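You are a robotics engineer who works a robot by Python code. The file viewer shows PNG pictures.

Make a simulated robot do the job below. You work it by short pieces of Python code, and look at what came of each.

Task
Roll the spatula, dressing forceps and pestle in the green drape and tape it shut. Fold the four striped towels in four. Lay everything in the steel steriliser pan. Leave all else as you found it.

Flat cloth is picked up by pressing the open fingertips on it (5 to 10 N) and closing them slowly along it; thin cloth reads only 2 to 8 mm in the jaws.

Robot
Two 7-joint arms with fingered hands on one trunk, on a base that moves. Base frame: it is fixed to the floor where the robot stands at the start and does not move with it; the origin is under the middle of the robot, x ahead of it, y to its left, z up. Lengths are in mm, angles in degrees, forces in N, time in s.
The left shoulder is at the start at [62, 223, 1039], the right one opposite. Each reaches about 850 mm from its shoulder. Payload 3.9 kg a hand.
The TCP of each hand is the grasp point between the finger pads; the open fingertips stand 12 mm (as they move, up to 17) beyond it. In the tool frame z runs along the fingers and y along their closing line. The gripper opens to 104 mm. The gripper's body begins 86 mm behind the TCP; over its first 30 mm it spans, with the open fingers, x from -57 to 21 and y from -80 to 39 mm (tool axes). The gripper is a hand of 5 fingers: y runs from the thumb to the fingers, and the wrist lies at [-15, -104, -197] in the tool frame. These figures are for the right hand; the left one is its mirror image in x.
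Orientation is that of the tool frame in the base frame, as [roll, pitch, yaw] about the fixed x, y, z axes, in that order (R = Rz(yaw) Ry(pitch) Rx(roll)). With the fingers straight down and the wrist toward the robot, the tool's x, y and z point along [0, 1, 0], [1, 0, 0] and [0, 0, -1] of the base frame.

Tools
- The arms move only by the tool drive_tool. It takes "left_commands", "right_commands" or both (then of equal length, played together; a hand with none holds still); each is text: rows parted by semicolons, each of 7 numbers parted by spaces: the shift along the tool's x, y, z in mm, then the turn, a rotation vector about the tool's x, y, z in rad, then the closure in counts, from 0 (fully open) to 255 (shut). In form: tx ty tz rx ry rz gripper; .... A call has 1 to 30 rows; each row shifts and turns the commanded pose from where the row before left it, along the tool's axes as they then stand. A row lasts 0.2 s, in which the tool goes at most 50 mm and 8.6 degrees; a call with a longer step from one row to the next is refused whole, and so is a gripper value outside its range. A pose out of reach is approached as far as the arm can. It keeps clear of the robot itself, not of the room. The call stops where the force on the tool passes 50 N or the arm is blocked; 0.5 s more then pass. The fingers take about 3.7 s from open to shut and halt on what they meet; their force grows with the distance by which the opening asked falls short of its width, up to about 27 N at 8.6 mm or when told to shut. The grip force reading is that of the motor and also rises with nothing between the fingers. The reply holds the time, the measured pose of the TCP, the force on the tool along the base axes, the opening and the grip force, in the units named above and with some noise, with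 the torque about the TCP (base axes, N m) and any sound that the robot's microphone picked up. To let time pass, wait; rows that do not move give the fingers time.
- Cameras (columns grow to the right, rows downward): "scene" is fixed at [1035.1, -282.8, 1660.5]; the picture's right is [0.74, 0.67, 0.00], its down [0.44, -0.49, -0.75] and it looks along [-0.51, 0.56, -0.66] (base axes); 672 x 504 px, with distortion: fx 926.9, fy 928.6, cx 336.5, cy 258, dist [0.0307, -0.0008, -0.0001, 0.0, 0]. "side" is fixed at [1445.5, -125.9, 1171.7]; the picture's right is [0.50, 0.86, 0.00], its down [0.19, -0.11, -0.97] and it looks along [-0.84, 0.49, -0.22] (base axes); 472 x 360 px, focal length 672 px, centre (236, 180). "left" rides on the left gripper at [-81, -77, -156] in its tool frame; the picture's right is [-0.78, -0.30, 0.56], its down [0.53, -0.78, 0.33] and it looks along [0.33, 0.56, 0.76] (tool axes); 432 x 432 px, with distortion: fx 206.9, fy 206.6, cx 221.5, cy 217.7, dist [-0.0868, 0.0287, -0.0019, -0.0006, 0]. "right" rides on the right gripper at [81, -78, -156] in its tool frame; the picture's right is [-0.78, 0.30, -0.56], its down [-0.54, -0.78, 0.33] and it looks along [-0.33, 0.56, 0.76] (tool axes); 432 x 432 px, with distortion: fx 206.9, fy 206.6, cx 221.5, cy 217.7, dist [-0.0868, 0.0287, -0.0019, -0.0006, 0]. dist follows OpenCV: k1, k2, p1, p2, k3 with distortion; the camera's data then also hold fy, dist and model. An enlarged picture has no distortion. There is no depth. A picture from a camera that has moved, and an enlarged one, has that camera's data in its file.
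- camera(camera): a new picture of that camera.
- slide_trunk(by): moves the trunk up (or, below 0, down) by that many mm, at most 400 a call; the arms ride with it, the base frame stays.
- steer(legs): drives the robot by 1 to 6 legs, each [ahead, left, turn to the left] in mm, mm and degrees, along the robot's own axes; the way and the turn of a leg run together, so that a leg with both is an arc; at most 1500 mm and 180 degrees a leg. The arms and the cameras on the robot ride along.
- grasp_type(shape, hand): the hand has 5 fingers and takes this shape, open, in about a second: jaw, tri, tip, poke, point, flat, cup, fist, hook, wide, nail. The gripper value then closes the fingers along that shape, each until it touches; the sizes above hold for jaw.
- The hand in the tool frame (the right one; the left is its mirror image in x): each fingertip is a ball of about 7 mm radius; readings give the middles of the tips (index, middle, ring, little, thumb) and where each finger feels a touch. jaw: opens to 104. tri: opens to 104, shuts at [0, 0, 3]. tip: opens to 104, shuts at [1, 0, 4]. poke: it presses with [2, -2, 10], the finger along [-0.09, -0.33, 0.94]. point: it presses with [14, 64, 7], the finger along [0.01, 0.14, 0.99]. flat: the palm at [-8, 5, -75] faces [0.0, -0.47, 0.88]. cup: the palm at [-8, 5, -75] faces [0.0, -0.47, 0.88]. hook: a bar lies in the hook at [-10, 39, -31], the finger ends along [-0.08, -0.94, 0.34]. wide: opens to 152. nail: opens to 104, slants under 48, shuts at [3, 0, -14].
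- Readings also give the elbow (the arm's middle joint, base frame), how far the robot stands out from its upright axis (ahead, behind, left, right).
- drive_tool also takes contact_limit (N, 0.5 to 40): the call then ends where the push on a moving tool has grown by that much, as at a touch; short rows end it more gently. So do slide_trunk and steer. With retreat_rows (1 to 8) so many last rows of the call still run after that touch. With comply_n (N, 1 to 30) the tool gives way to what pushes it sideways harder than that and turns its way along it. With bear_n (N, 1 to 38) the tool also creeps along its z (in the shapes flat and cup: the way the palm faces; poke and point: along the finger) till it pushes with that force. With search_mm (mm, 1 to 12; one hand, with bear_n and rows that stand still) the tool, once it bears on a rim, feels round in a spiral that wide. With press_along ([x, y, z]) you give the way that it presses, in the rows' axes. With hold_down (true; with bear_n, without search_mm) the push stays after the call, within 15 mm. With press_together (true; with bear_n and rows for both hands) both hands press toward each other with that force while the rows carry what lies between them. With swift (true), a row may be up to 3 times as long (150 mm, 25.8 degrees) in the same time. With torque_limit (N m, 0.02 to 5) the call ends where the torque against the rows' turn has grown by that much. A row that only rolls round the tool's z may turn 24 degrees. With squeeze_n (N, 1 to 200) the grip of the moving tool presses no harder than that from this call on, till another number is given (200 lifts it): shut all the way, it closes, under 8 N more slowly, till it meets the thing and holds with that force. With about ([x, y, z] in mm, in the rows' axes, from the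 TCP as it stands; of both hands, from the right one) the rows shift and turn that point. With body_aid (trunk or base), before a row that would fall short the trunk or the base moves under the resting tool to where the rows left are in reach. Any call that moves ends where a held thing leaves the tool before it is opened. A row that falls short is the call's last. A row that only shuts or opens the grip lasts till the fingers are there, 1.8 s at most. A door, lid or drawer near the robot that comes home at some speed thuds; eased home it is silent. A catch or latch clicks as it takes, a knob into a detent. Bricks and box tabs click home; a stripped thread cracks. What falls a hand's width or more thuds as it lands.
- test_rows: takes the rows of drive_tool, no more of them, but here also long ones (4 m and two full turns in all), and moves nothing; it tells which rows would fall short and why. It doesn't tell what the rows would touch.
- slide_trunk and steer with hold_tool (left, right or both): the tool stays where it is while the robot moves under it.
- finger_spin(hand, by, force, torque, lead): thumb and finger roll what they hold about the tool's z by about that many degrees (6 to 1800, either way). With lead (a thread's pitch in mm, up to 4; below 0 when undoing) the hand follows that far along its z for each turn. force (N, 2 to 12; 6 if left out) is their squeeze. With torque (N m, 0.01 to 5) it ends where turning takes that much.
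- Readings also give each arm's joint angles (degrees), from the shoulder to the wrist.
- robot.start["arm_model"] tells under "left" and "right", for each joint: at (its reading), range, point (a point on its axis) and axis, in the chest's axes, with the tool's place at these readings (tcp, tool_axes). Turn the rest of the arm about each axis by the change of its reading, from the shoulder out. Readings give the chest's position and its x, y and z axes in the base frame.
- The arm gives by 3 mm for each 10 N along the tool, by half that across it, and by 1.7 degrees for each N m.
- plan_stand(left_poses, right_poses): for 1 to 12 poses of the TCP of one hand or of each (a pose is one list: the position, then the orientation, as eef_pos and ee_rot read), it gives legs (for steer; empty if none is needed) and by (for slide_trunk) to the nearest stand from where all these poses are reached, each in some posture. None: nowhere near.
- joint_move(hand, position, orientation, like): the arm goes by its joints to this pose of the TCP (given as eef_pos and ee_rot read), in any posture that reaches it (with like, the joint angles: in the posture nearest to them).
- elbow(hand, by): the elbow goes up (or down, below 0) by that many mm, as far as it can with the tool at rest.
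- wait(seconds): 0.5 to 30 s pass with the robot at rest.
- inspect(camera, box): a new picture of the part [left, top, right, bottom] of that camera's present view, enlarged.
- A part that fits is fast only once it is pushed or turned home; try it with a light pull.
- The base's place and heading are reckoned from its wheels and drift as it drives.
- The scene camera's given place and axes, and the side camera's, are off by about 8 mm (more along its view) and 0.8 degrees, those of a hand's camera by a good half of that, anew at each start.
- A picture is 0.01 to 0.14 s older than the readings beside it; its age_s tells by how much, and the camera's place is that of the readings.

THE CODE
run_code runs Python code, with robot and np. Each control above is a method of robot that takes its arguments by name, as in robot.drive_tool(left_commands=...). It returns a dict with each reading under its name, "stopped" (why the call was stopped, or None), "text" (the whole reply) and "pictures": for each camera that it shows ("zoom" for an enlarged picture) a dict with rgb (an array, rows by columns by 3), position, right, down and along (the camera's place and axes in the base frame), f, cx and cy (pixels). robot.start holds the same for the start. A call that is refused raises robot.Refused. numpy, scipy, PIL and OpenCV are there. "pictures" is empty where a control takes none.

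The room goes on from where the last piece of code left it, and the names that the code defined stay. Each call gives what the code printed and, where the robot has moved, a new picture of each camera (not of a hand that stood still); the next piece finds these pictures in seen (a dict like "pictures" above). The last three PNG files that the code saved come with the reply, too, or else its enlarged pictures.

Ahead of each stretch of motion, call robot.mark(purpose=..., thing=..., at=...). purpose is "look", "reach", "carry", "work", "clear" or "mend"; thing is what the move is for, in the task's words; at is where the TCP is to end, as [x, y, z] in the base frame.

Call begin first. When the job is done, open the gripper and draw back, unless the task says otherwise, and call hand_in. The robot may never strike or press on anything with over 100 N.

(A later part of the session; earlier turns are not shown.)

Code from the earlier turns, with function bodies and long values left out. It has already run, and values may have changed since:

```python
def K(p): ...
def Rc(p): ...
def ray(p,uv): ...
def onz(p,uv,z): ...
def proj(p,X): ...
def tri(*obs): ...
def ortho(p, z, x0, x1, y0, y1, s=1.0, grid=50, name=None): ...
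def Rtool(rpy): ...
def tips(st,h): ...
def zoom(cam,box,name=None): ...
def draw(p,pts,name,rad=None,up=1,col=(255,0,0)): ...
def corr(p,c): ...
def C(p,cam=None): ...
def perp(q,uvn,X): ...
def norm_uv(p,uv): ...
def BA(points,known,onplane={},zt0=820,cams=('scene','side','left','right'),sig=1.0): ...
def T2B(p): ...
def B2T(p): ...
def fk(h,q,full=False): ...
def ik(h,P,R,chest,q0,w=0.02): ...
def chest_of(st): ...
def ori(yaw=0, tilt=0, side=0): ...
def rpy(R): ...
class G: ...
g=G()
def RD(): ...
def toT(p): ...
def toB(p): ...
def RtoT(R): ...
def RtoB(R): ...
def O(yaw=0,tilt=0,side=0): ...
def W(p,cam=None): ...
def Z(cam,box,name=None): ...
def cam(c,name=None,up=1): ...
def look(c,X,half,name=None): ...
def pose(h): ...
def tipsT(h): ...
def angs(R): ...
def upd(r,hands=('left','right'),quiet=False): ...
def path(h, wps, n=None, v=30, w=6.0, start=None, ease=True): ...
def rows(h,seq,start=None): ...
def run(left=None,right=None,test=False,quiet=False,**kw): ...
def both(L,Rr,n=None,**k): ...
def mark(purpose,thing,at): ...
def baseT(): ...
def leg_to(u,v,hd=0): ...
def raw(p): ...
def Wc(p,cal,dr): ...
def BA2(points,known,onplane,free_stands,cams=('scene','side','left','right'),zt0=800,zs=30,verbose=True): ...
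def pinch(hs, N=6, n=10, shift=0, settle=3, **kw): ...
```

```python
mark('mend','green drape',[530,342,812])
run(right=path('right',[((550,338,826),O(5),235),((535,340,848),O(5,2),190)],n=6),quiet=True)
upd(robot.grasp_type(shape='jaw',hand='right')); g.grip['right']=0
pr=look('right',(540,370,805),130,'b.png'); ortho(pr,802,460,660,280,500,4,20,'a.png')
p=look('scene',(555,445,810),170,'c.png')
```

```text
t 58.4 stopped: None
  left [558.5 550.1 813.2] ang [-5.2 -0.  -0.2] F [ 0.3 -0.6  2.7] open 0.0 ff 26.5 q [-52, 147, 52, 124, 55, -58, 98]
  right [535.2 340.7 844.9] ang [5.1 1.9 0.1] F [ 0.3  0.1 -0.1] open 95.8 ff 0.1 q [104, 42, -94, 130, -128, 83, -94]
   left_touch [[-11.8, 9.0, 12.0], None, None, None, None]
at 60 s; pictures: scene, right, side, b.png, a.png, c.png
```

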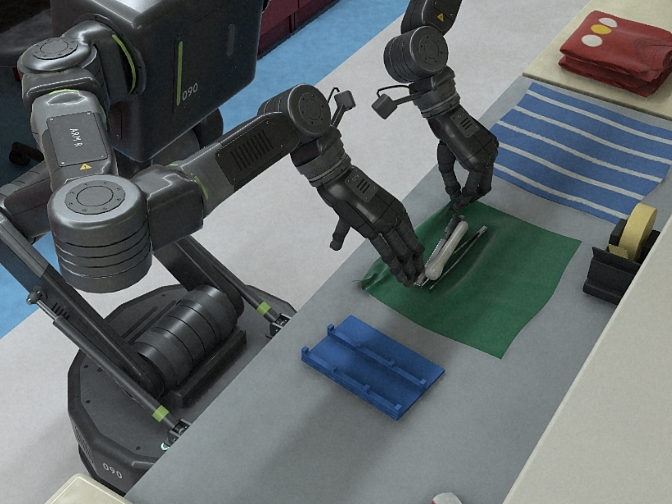

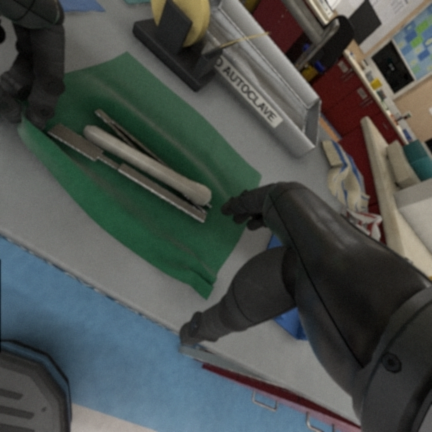

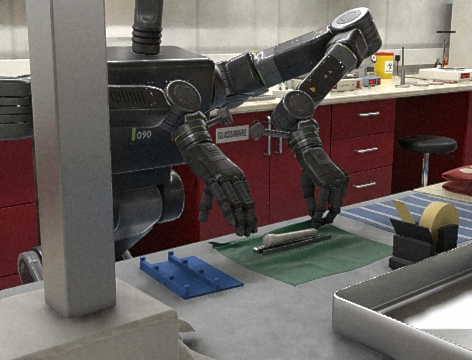

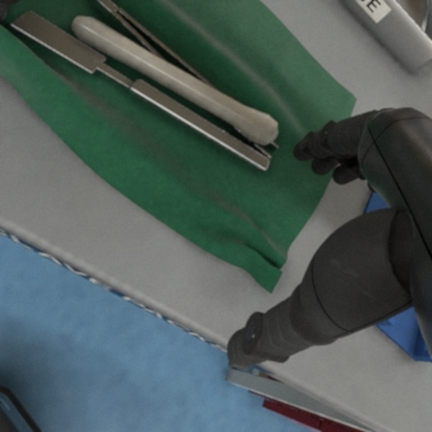

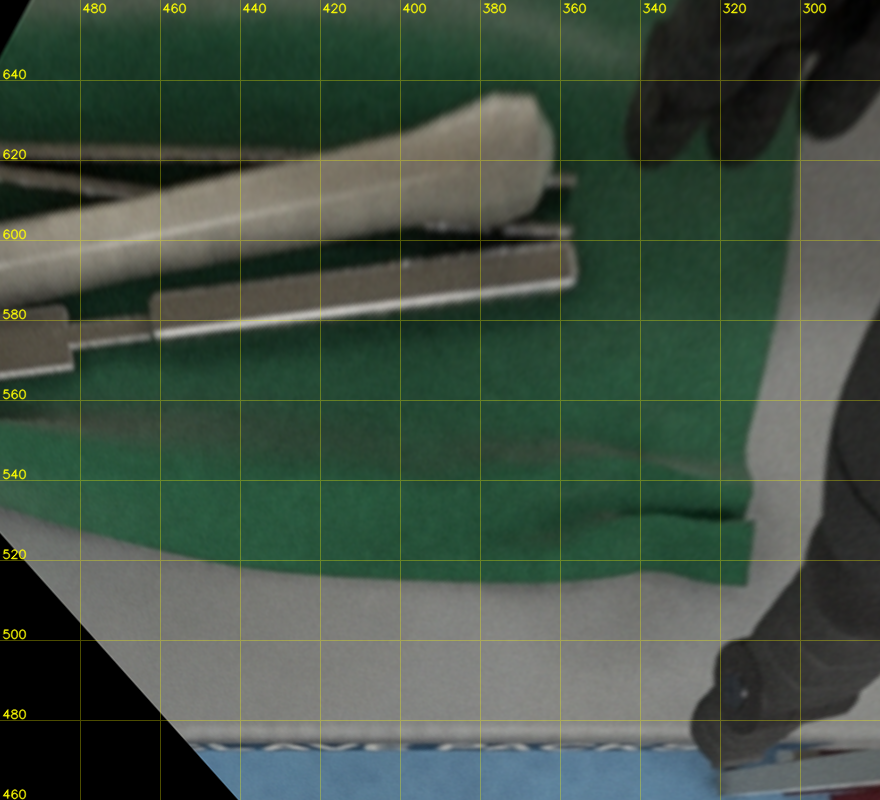

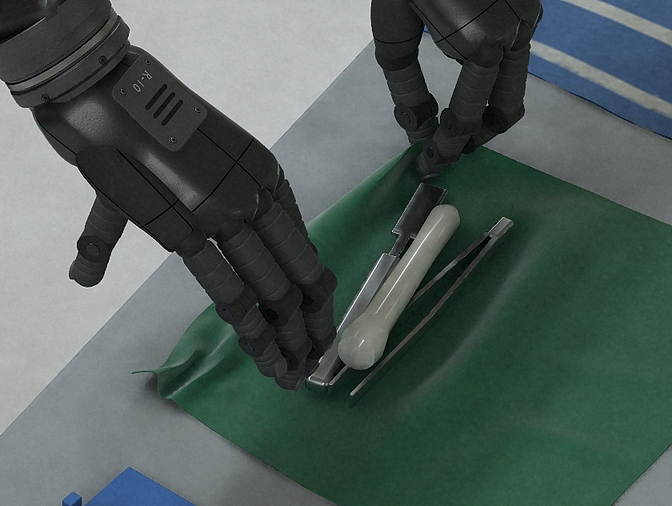

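```python
print(tri((pr,(272,293)),(p,(133,372))), tri((pr,(281,267)),(p,(158,371))), tri((pr,(284,263)),(p,(172,400))))
ps=look('side',(530,340,812),50,'a.png'); pc=look('scene',(530,340,812),60,'b.png')
```

```text
(array([512.5, 316.2, 808.4]), array([0.8, 0.8])) (array([526.4, 319.1, 813.9]), array([0.7, 0.7])) (array([535.8, 313.8, 803.7]), array([1., 1.]))
at 62 s; pictures: a.png, b.png
```

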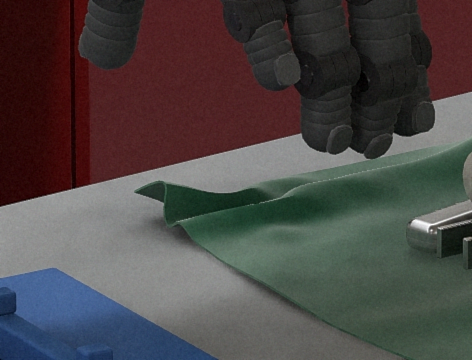

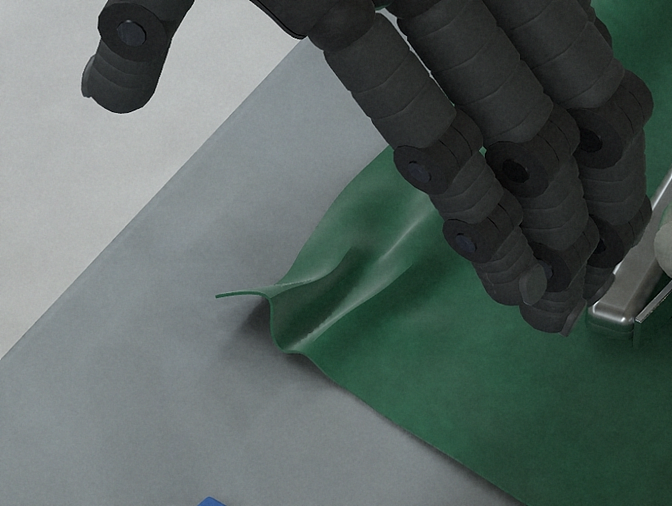

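```python
def pinch(hs,N=6,n=10,shift=0,settle=3,sq=14,**kw):
    seq={}
    for h in hs:
        P,R=pose(h); g0=g.grip[h]; sh=shift[h] if isinstance(shift,dict) else shift
        s=[(P,R,g0)]*settle
        for i in range(1,n+1): s.append((P+R[:,1]*sh*i/n,R,g0+(255-g0)*i/n))
        s+=[s[-1]]*2; seq[h]=s
    return run(**seq,bear_n=N,squeeze_n=sq,**kw)
run(right=path('right',[((531,341,835),O(4,3),150),((530,341,813),O(4,3),170)],n=14)); print(tipsT('right'))
pinch(['right'],6,10,7); print(g.st['right_fingertips'])
p=look('side',(535,340,812),60,'a.png')
p=look('right',(535,340,810),60,'b.png')
```

```text
t 68.1 stopped: None
  right [529.5 341.5 813.5] ang [4.1 2.9 0.2] F [0.4 0.  1.3] open 33.7 ff 0.1 q [100, 41, -97, 131, -135, 83, -90]
   left_touch [[-11.4, 8.3, 11.5], None, None, None, None]
   right_touch [None, None, None, None, [3.9, -26.1, 11.9]]
   right joints allow a turn about the tool's z of [290.0, -60.0]
[[552.  348.8 810.4]
 [555.1 332.4 811. ]
 [557.1 315.4 815.1]
 [558.7 300.8 826.4]
 [507.1 339.7 810. ]]
t 72.3 stopped: None
  right [537.2 342.6 811.2] ang [4.2 3.3 0.1] F [-1.3  0.6  7.1] open 4.3 ff 14.0 q [100, 41, -97, 130, -136, 82, -90]
   left_mean force [0.9, -0.26, 2.84]
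   left_touch [[-12.1, 9.1, 12.1], None, None, None, None]
   right_mean force [-0.92, -0.56, 7.07]
   right joints allow a turn about the tool's z of [290.0, -50.0]
[[5.4, 7.0, 3.3], [-10.7, 6.7, 3.1], [-26.6, 6.3, 0.1], [-43.0, 7.2, -11.1], [-1.2, -1.2, 0.1]]
at 72 s; pictures: scene, right, side, a.png, b.png
```

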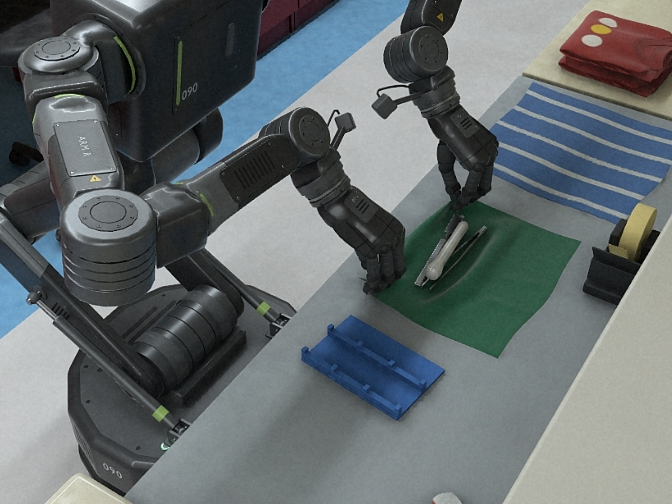

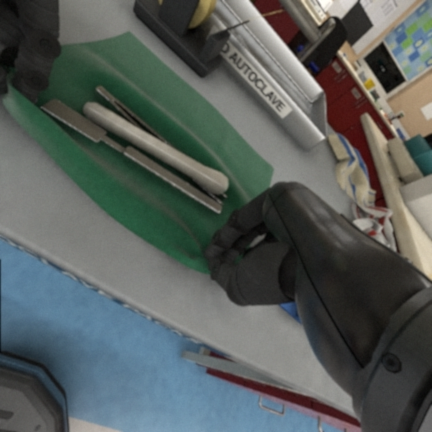

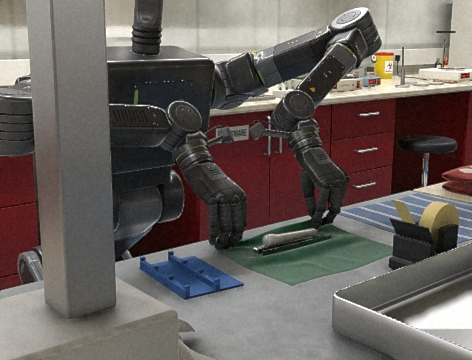

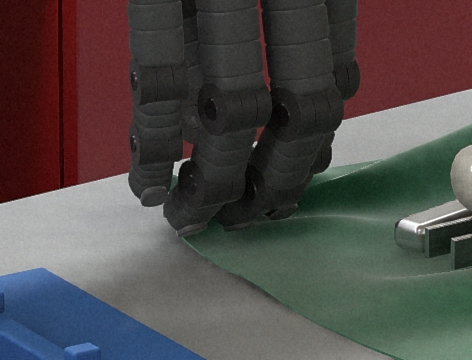

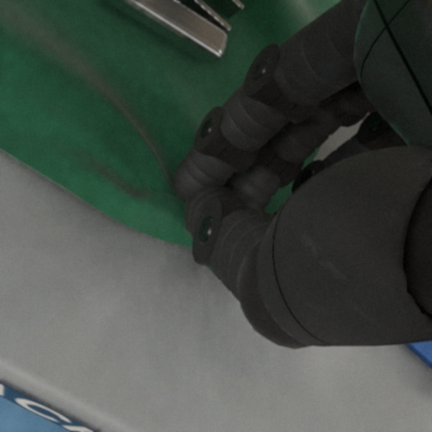

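```python
mark('work','green drape',[620,343,838])
run(**both([((562,550,830),O(-5))],[((548,342,834),O(4,2))],n=5))
p=look('side',(560,440,820),140,'a.png')
p=look('scene',(555,445,810),170,'b.png')
p=look('right',(560,380,820),110,'c.png')
```

```text
t 73.7 stopped: None
  left [562.2 550.1 829.2] ang [-5.2 -0.  -0.1] F [ 0.2 -0.2  0. ] open 0.0 ff 27.4 q [-49, 147, 53, 123, 59, -57, 96]
  right [548.1 341.5 831. ] ang [ 4.   1.7 -0.2] F [ 0.   0.1 -0.1] open 1.5 ff 14.0 q [102, 41, -95, 127, -130, 82, -94]
   left joints allow a turn about the tool's z of [40.0, -20.0]
   right joints allow a turn about the tool's z of [290.0, -50.0]
at 74 s; pictures: scene, right, left, side, a.png, b.png, c.png
```

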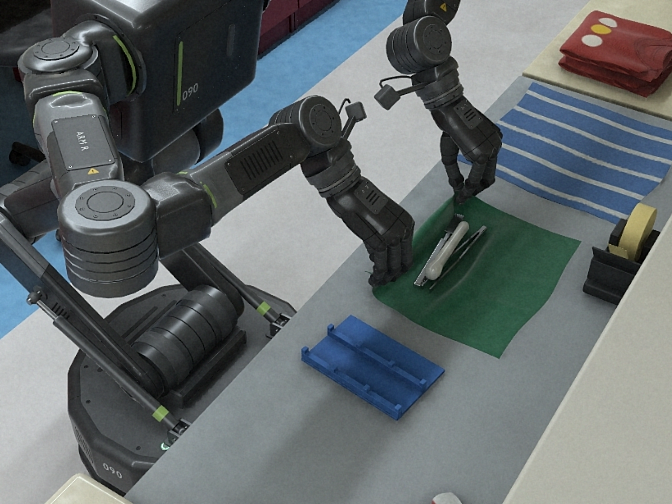

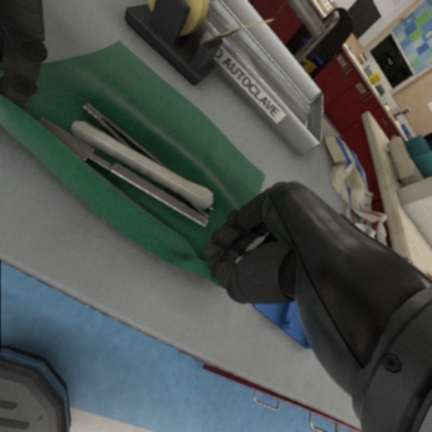

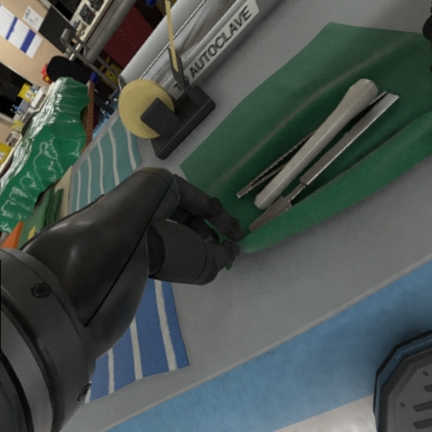

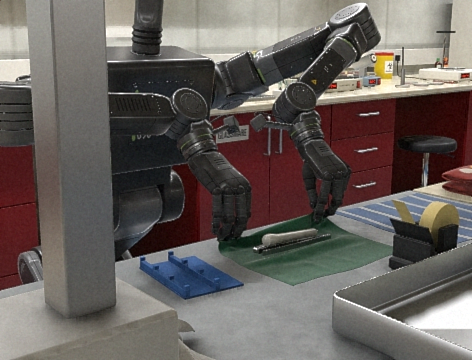

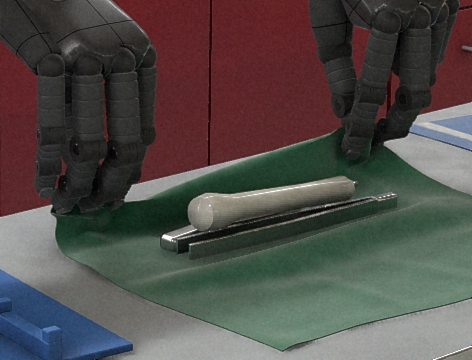

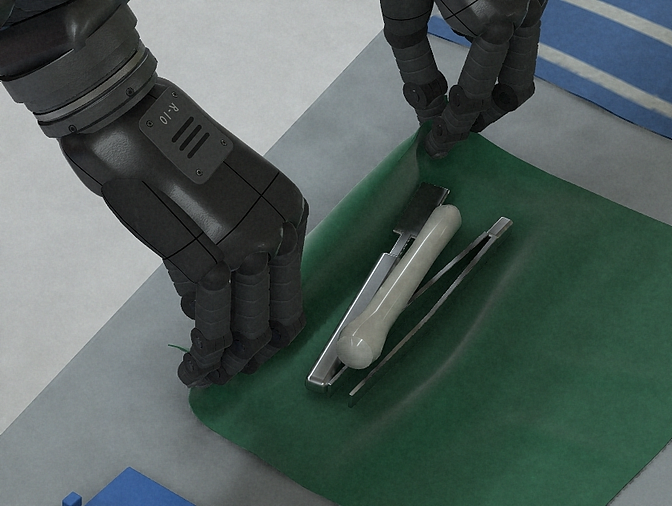

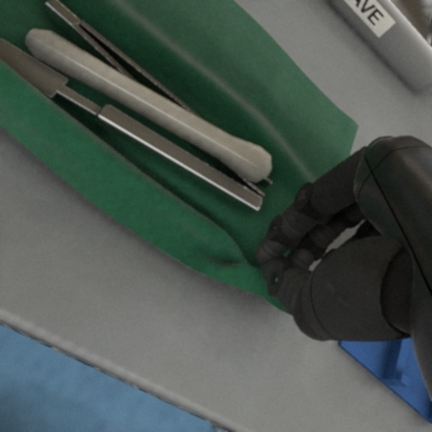

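```python
run(**both([((578,551,843),O(-5)),((606,552,848),O(-5))],[((572,341,850),O(4)),((608,340,852),O(4))],n=10))
p=look('side',(590,440,820),140,'a.png')
p=look('scene',(590,445,810),170,'b.png')
p=look('right',(600,400,820),120,'c.png')
```

```text
t 76.0 stopped: stopped in row 10 (right hand): the held thing left the tool; the commanded pose is now the measured one
  left [603.  551.7 848. ] ang [-4.8  0.2  0.2] F [ 0.1 -0.1  0.1] open 0.0 ff 27.1 q [-51, 146, 57, 115, 64, -57, 86]
  right [605.  339.  851.2] ang [ 3.7 -0.1 -0.2] F [ 0.1 -0.   0. ] open 1.5 ff 13.8 q [104, 38, -93, 114, -123, 78, -104]
   left joints allow a turn about the tool's z of [100.0, -10.0]
   right joints allow a turn about the tool's z of [310.0, -40.0]
   stopped in row 10 (right hand) the held thing left the tool; the commanded pose is now the measured one
at 77 s; pictures: scene, right, left, side, a.png, b.png, c.png
```

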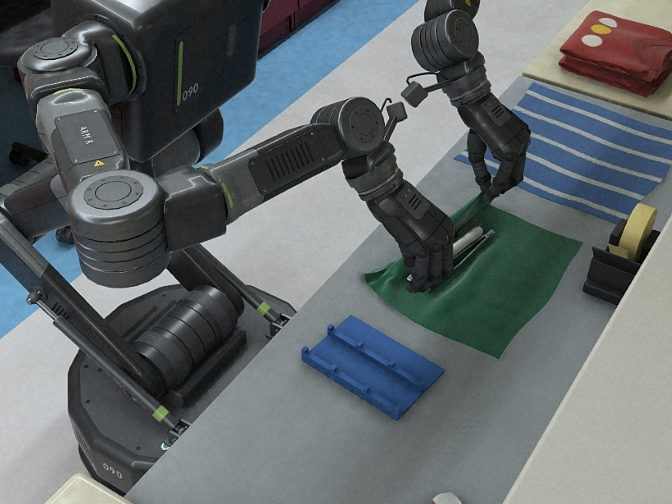

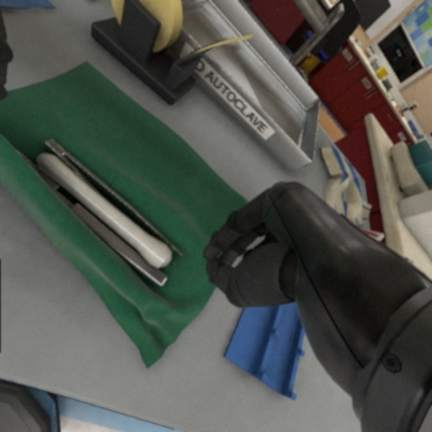

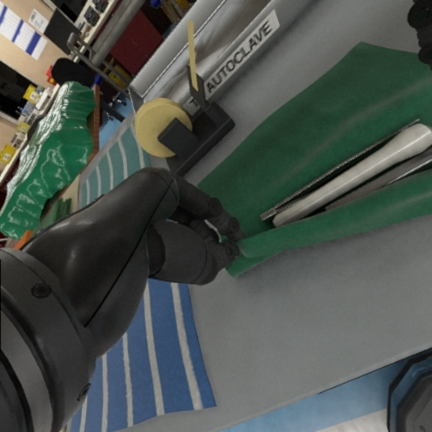

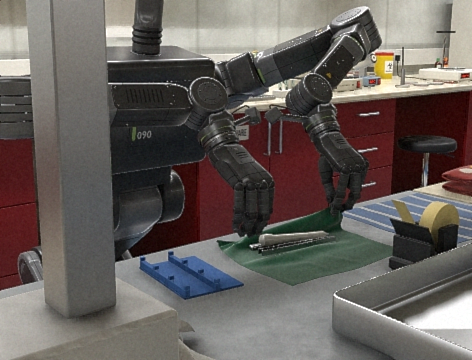

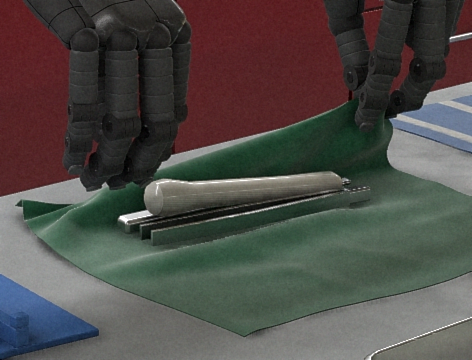

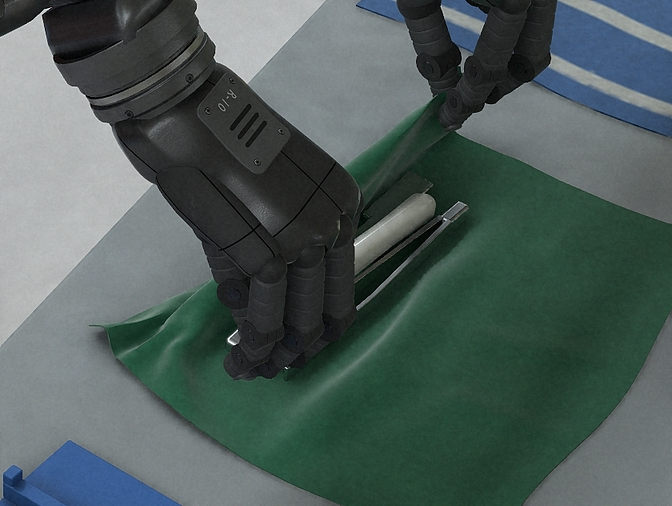

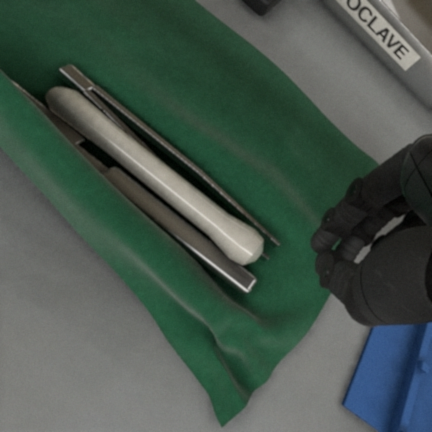

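```python
pr=p; ortho(pr,808,470,700,280,560,4,20,'a.png')
pc=look('scene',(560,380,815),90,'b.png'); ps=look('side',(560,380,815),80,'c.png'); print(g.st['right_fingertips'],g.st['left_fingertips'])
```

```text
[[5.1, 7.3, 3.7], [-10.8, 5.2, 2.1], [-28.4, 3.3, 0.1], [-42.4, 4.8, -12.3], [0.4, 1.5, 0.0]] [[-13.9, 4.1, 4.2], [10.1, 1.2, 1.3], [25.1, -3.8, -66.0], [37.6, -5.5, -70.3], [-4.2, -0.9, 0.5]]
at 77 s; pictures: a.png, b.png, c.png
```

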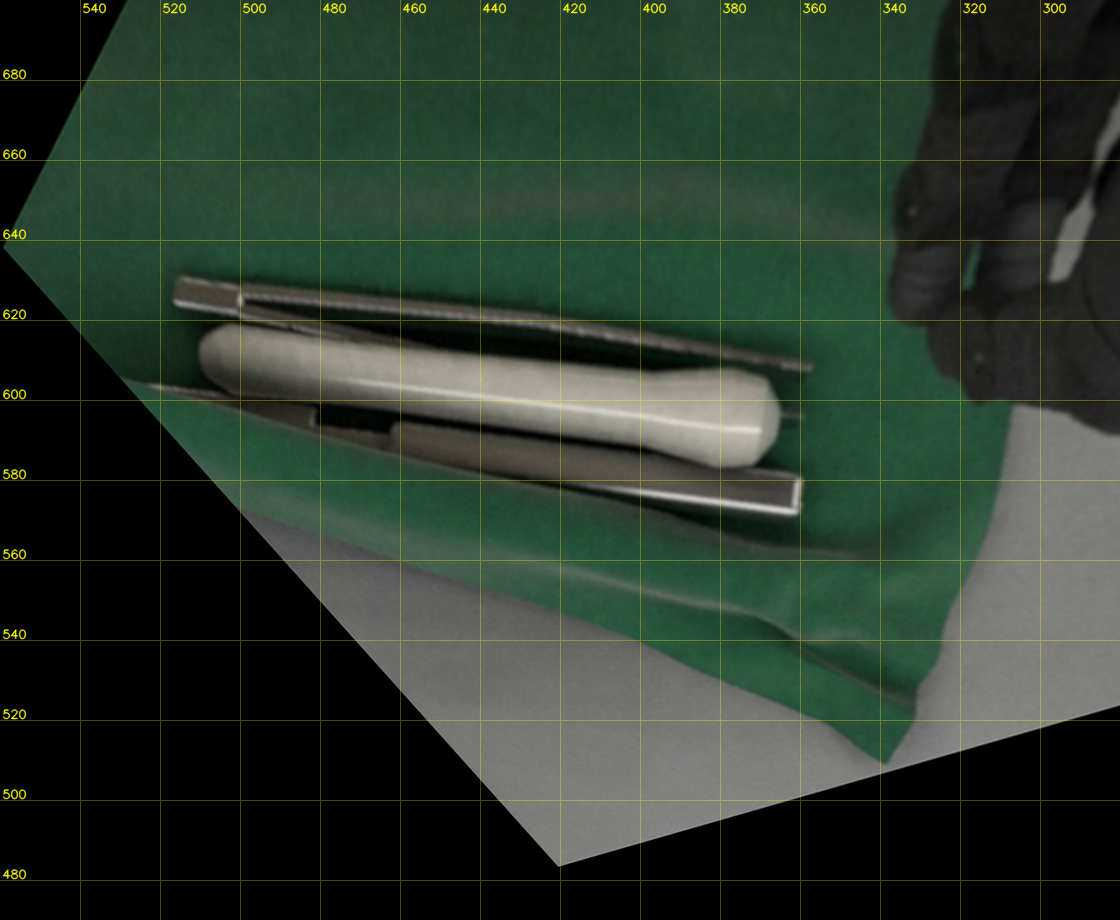

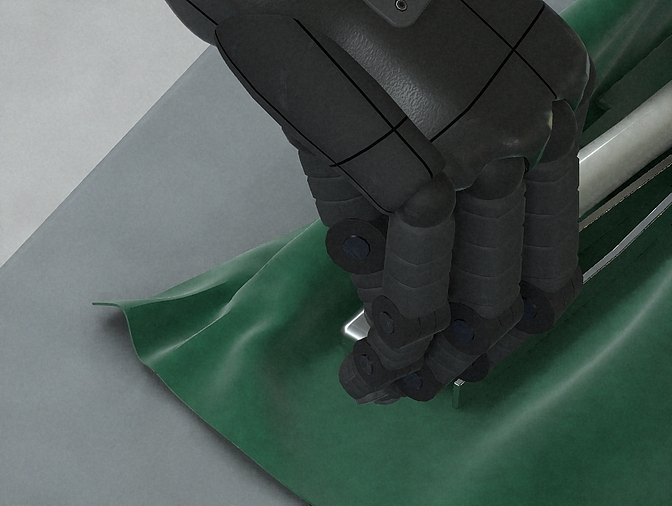

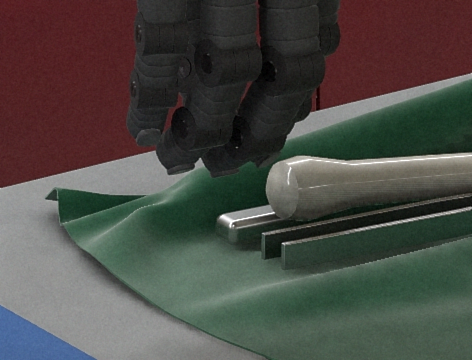

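```python
mark('mend','green drape',[547,345,812])
Rg=O(-12,1)
run(right=path('right',[((575,340,850),O(-4,1),190),((548,345,838),Rg,155),((547.4,345.4,813.5),Rg,152)],n=12)); print(tipsT('right'))
p=look('right',(547,345,808),60,'b.png')
pinch(['right'],7,12,12,sq=200); print(g.st['right_fingertips'])
p=look('side',(555,345,812),60,'a.png')
p=look('right',(555,345,810),60,'c.png')
```

```text
t 79.6 stopped: None
  right [546.6 345.8 813.8] ang [-12.1   0.8   0. ] F [0.  0.1 0. ] open 41.4 ff 0.0 q [100, 34, -96, 124, -130, 94, -77]
   right joints allow a turn about the tool's z of [280.0, -70.0]
[[575.4 346.2 809.8]
 [570.2 329.1 810.4]
 [568.3 312.4 814.3]
 [567.6 296.8 825.9]
 [519.  350.1 810.4]]
t 83.6 stopped: None
  right [559.  344.1 811.8] ang [-12.    1.4   0.2] F [-0.5  1.8  8.1] open 4.3 ff 27.0 q [100, 34, -96, 122, -131, 92, -79]
   left_mean force [0.01, -0.31, 0.26]
   right_mean force [-0.49, 0.53, 8.19]
   right_touch [[10.0, 11.3, 11.4], None, None, None, None]
   right joints allow a turn about the tool's z of [280.0, -70.0]
[[6.1, 10.2, 2.6], [-11.4, 7.8, 2.5], [-28.0, 5.9, 0.3], [-43.3, 8.1, -11.7], [-0.8, 0.9, -1.2]]
at 84 s; pictures: scene, right, side, b.png, a.png, c.png
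```

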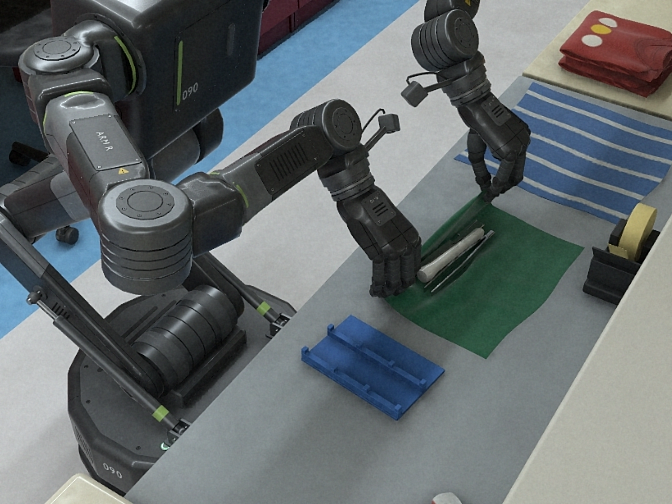

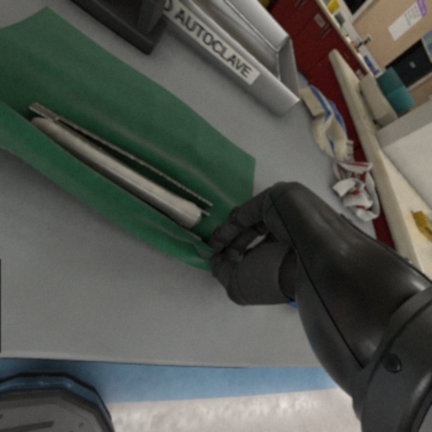

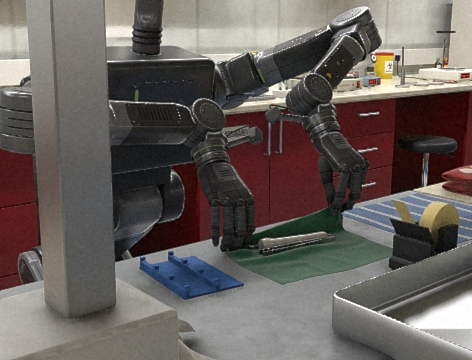

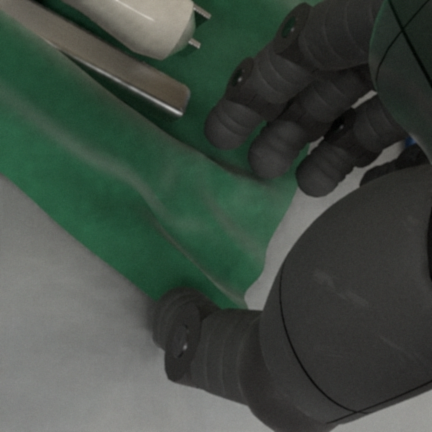

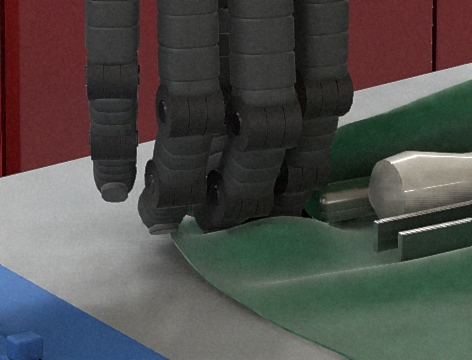

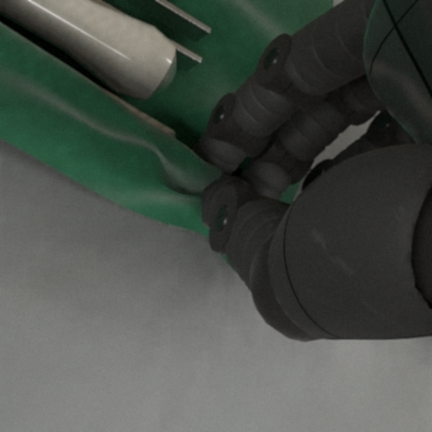

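```python
mark('work','green drape',[625,345,830])
run(**both([((604,550,847),O(-5)),((606,550,846),O(-5))],[((568,346,836),O(-6,1)),((600,346,848),O(0))],n=9))
p=look('side',(590,440,820),140,'a.png')
p=look('scene',(610,445,810),190,'b.png')
p=look('right',(600,400,820),120,'c.png')
```

```text
t 85.9 stopped: None
  left [606.4 550.1 846.5] ang [-4.8 -0.2 -0.1] F [0.4 0.  0.2] open 0.0 ff 26.9 q [-52, 147, 57, 114, 65, -56, 86]
  right [600.2 345.2 844.5] ang [-0.  -0.4 -0.1] F [-0.1  0.1 -0.4] open 2.9 ff 26.9 q [104, 37, -93, 114, -124, 81, -99]
   left joints allow a turn about the tool's z of [100.0, -10.0]
   right joints allow a turn about the tool's z of [300.0, -50.0]
at 86 s; pictures: scene, right, left, side, a.png, b.png, c.png
```

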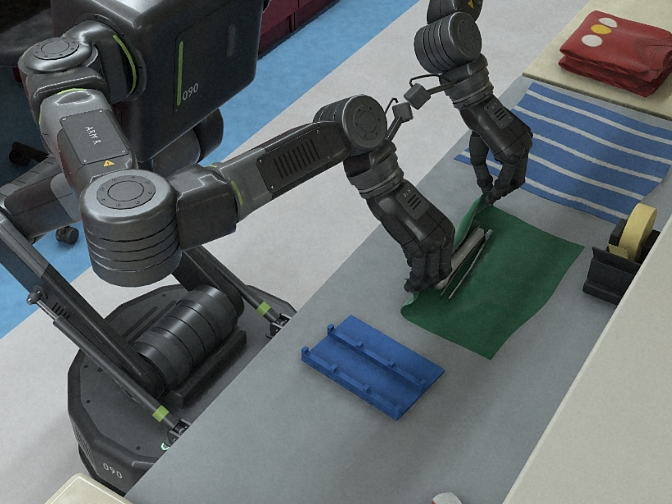

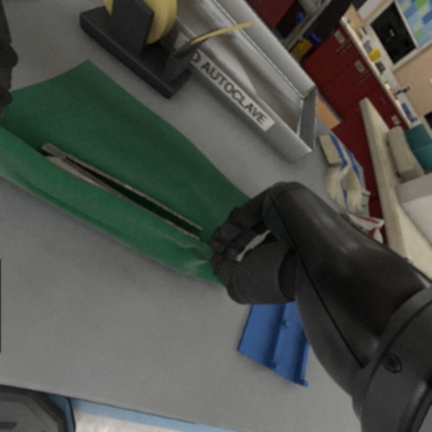

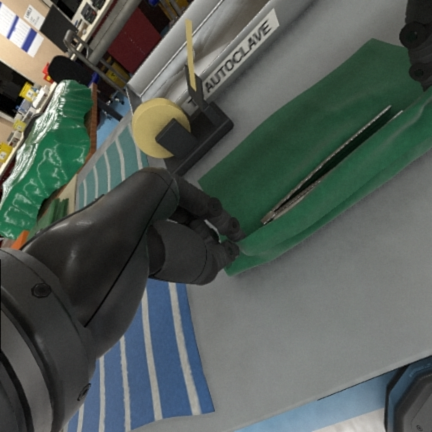

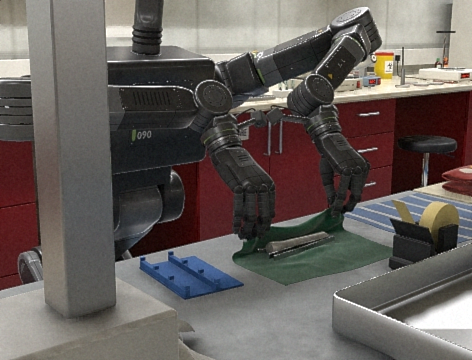

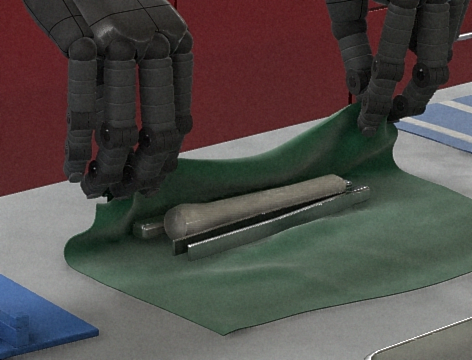

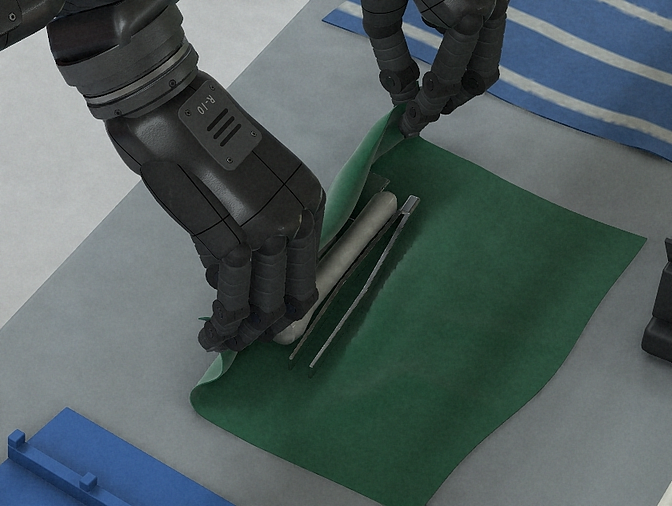

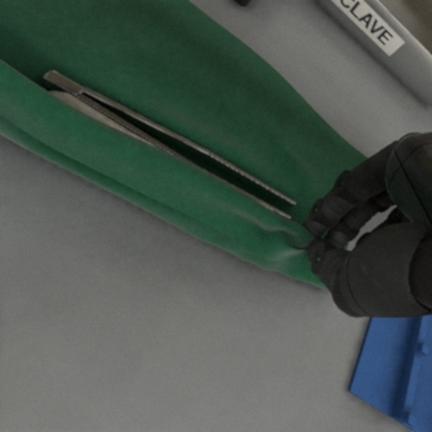

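```python
pb=look('scene',(660,445,805),190); ortho(pb,803,540,800,270,620,3,20,'a.png')
pl=look('left',(595,470,825),110,'b.png')
pr=look('right',(595,410,825),90,'c.png')
```

```text
at 86 s; pictures: a.png, b.png, c.png
```

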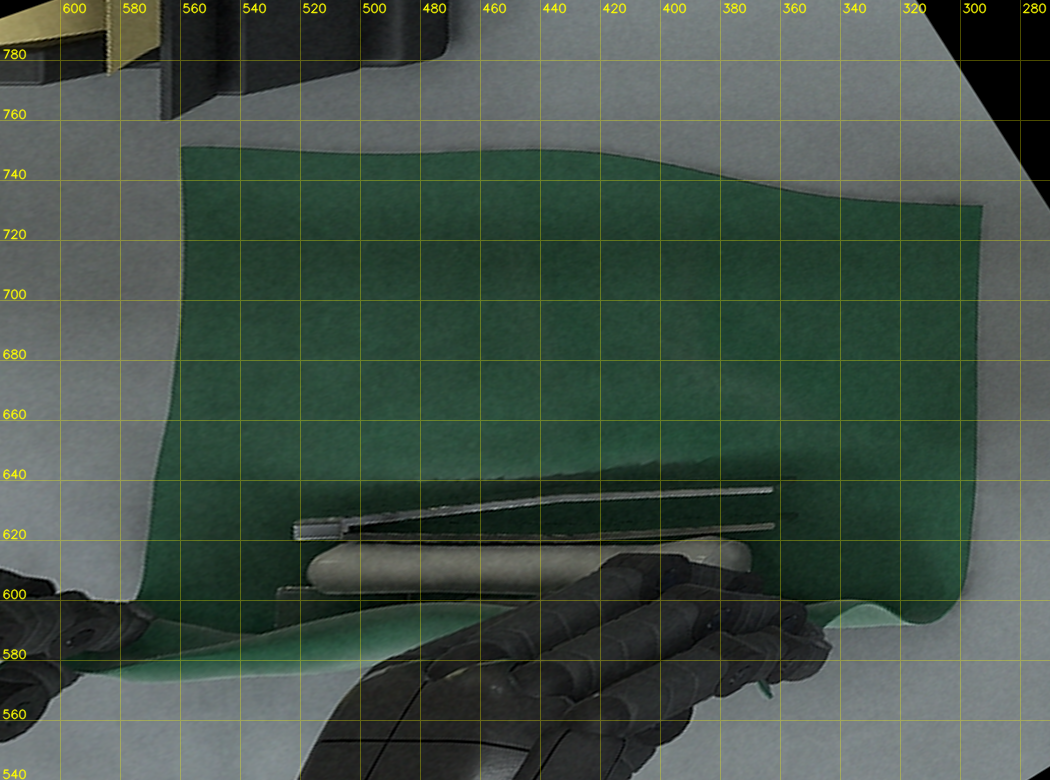

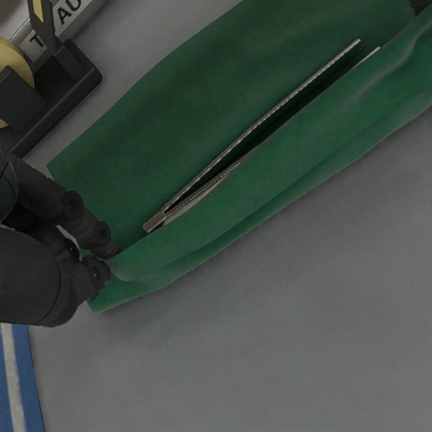

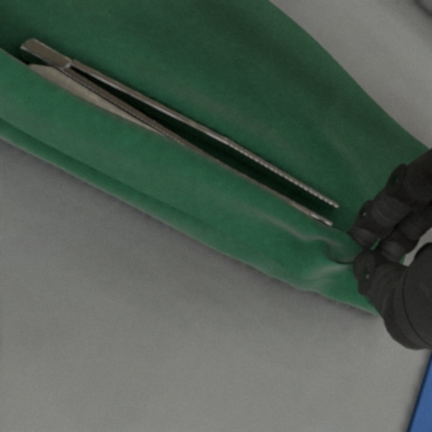

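```python
run(**both([((624,552,842),O(-5)),((637,552,828),O(-5))],[((622,342,843),O(3)),((640,341,828),O(4))],n=9))
p=look('side',(620,440,820),140,'a.png')
p=look('scene',(630,445,810),190,'b.png')
p=look('right',(620,410,820),110,'c.png')
```

```text
t 88.3 stopped: None
  left [636.6 551.5 828.4] ang [-5.3  0.1  0.1] F [ 0.4 -0.2  0.6] open 0.0 ff 26.9 q [-59, 146, 62, 107, 63, -57, 80]
  right [639.7 340.9 827.9] ang [ 3.7  0.2 -0.2] F [0.1 0.1 0. ] open 2.9 ff 26.7 q [102, 36, -94, 106, -125, 74, -107]
   left joints allow a turn about the tool's z of [80.0, -10.0]
   right joints allow a turn about the tool's z of [300.0, -40.0]
at 88 s; pictures: scene, right, left, side, a.png, b.png, c.png
```

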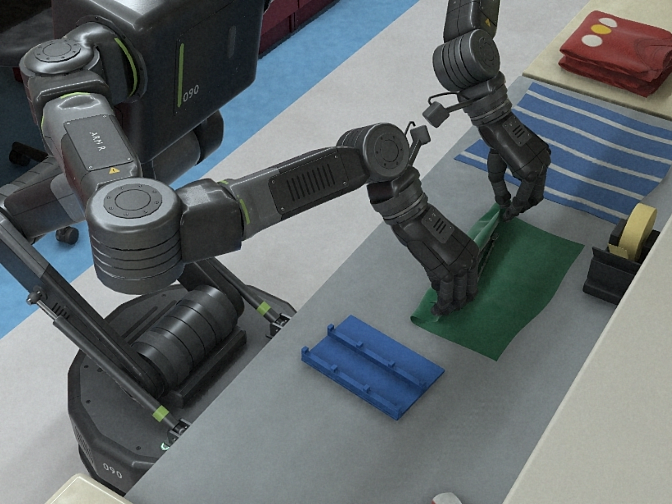

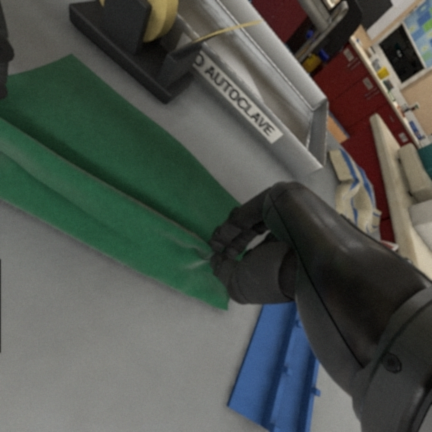

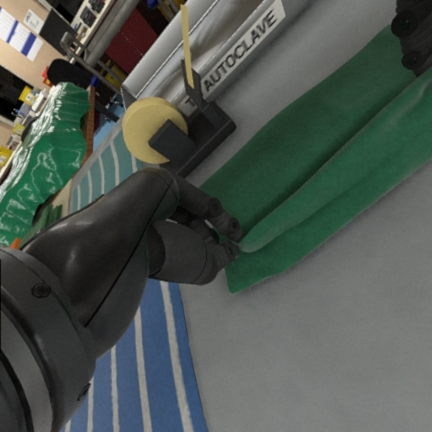

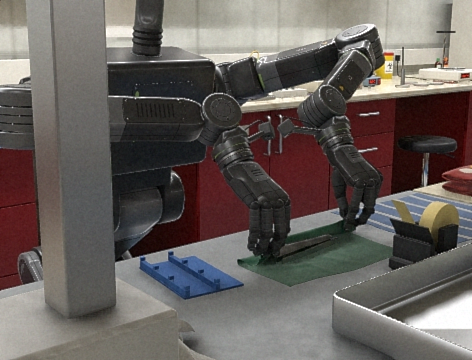

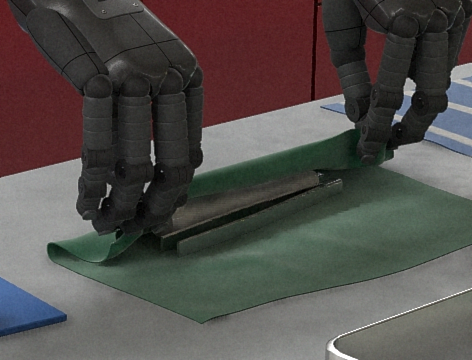

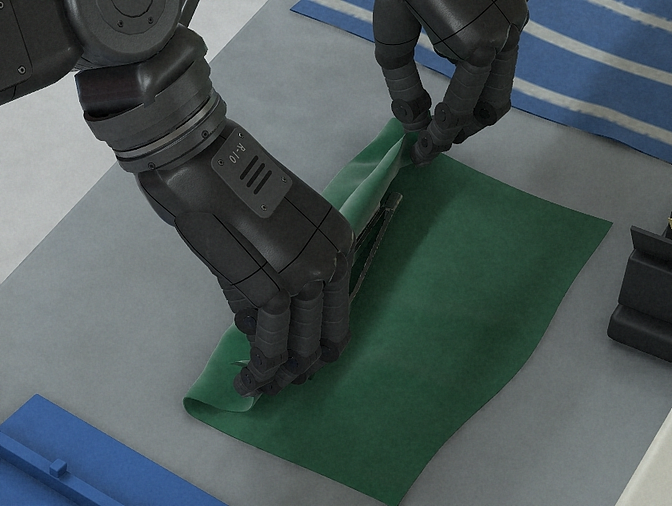

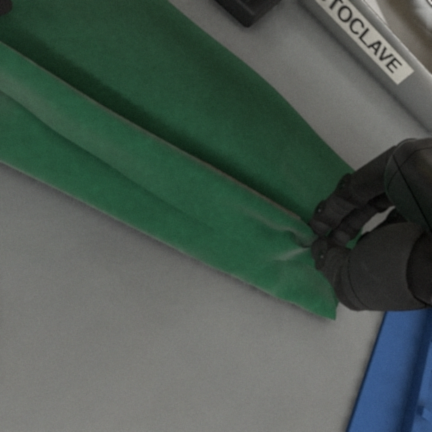

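```python
pr=p; ortho(pr,822,560,700,320,560,4,20,'a.png')
pb=look('scene',(670,445,805),190); ortho(pb,805,560,800,270,620,3,20,'b.png')
pl=look('left',(620,480,820),110); ortho(pl,822,560,700,340,580,4,20,'c.png')
```

```text
at 88 s; pictures: a.png, b.png, c.png
```

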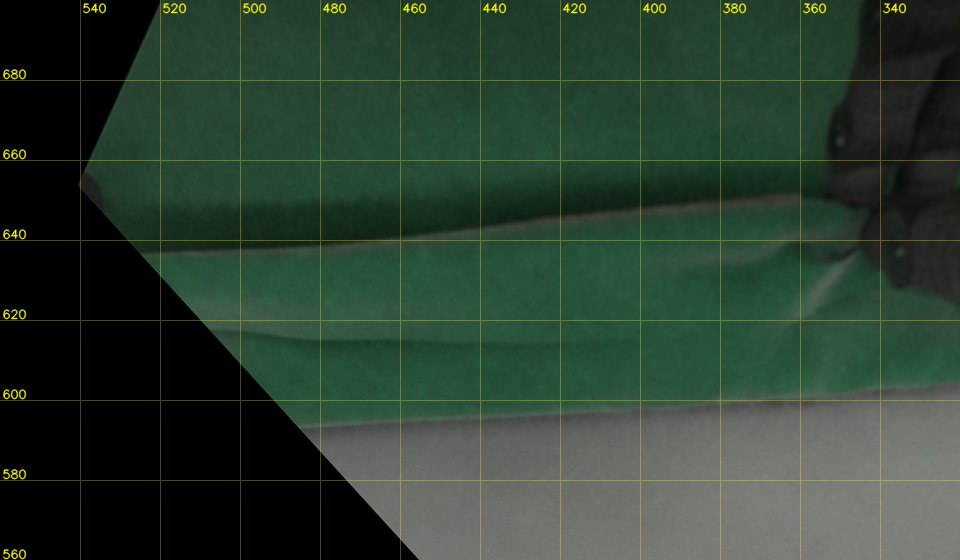

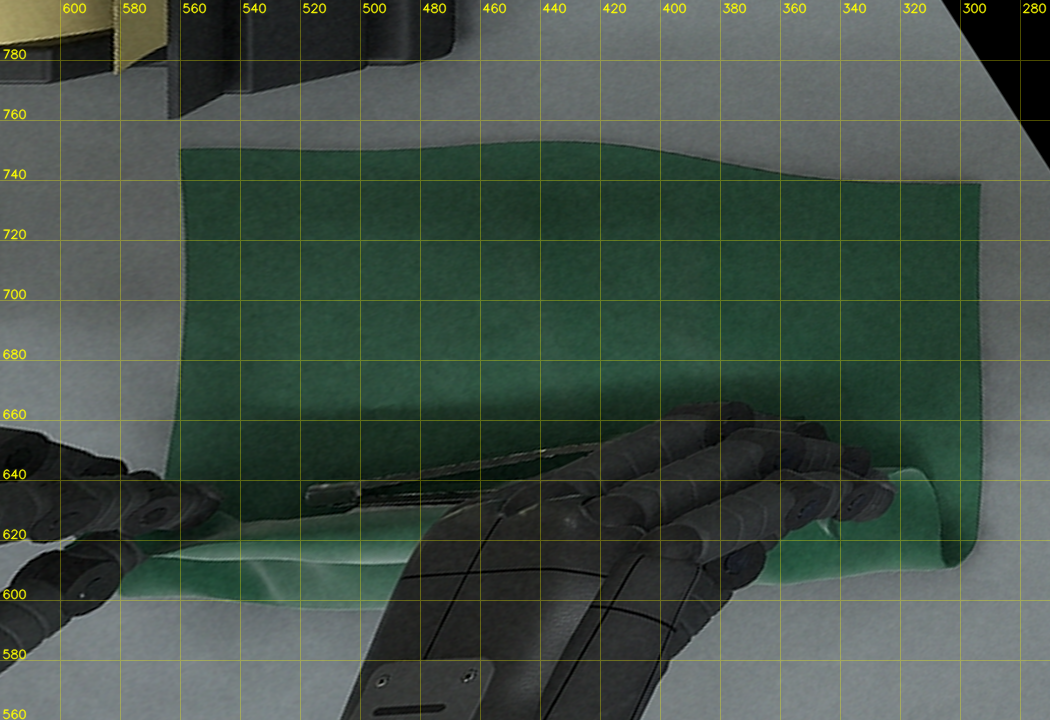

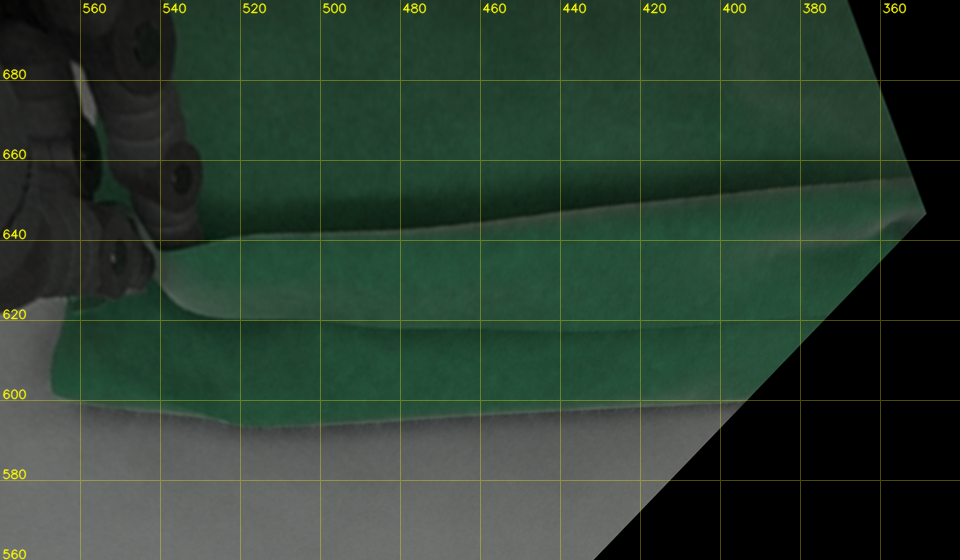

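```python
mark('clear','green drape',[600,430,880])
Pl,Rl=pose('left');Pr,Rr_=pose('right')
L=[(Pl+[1,0,0],Rl,215),(Pl+[2,0,4],Rl,200),(Pl+[0,3,28],Rl,190),((570,640,935),O(-8),170)]
Rr=[(Pr+[1,0,0],Rr_,215),(Pr+[2,0,4],Rr_,200),(Pr+[0,0,28],Rr_,190),((605,400,875),O(0),170)]
def rel(h,wps,ns):
    out=[];st_=(*pose(h),g.grip[h])
    for wp,n in zip(wps,ns):
        s=path(h,wp if isinstance(wp,list) else [wp],n=n,start=st_,ease=isinstance(wp,list)); out+=s; st_=s[-1]
    return out
run(left=rel('left',[L[0],L[1],L[2:]],[2,2,9]),right=rel('right',[Rr[0],Rr[1],Rr[2:]],[2,2,9]))
p=look('side',(620,400,815),110,'a.png')
p=look('scene',(630,445,810),190,'b.png')
p=look('right',(620,450,820),110,'c.png')
```

```text
t 93.0 stopped: None
  left [570.1 640.5 934.4] ang [-7.8 -0.  -0.1] F [ 0.2 -0.1  0.1] open 32.5 ff 0.0 q [-42, 125, 63, 121, 78, -63, 62]
  right [604.5 400.  875.3] ang [ 0.3 -0.1  0. ] F [ 0.3 -0.1  0.1] open 32.9 ff 0.1 q [107, 27, -91, 109, -121, 85, -97]
   left joints allow a turn about the tool's z of [140.0, -70.0]
   right joints allow a turn about the tool's z of [300.0, -50.0]
at 93 s; pictures: scene, right, left, side, a.png, b.png, c.png
```

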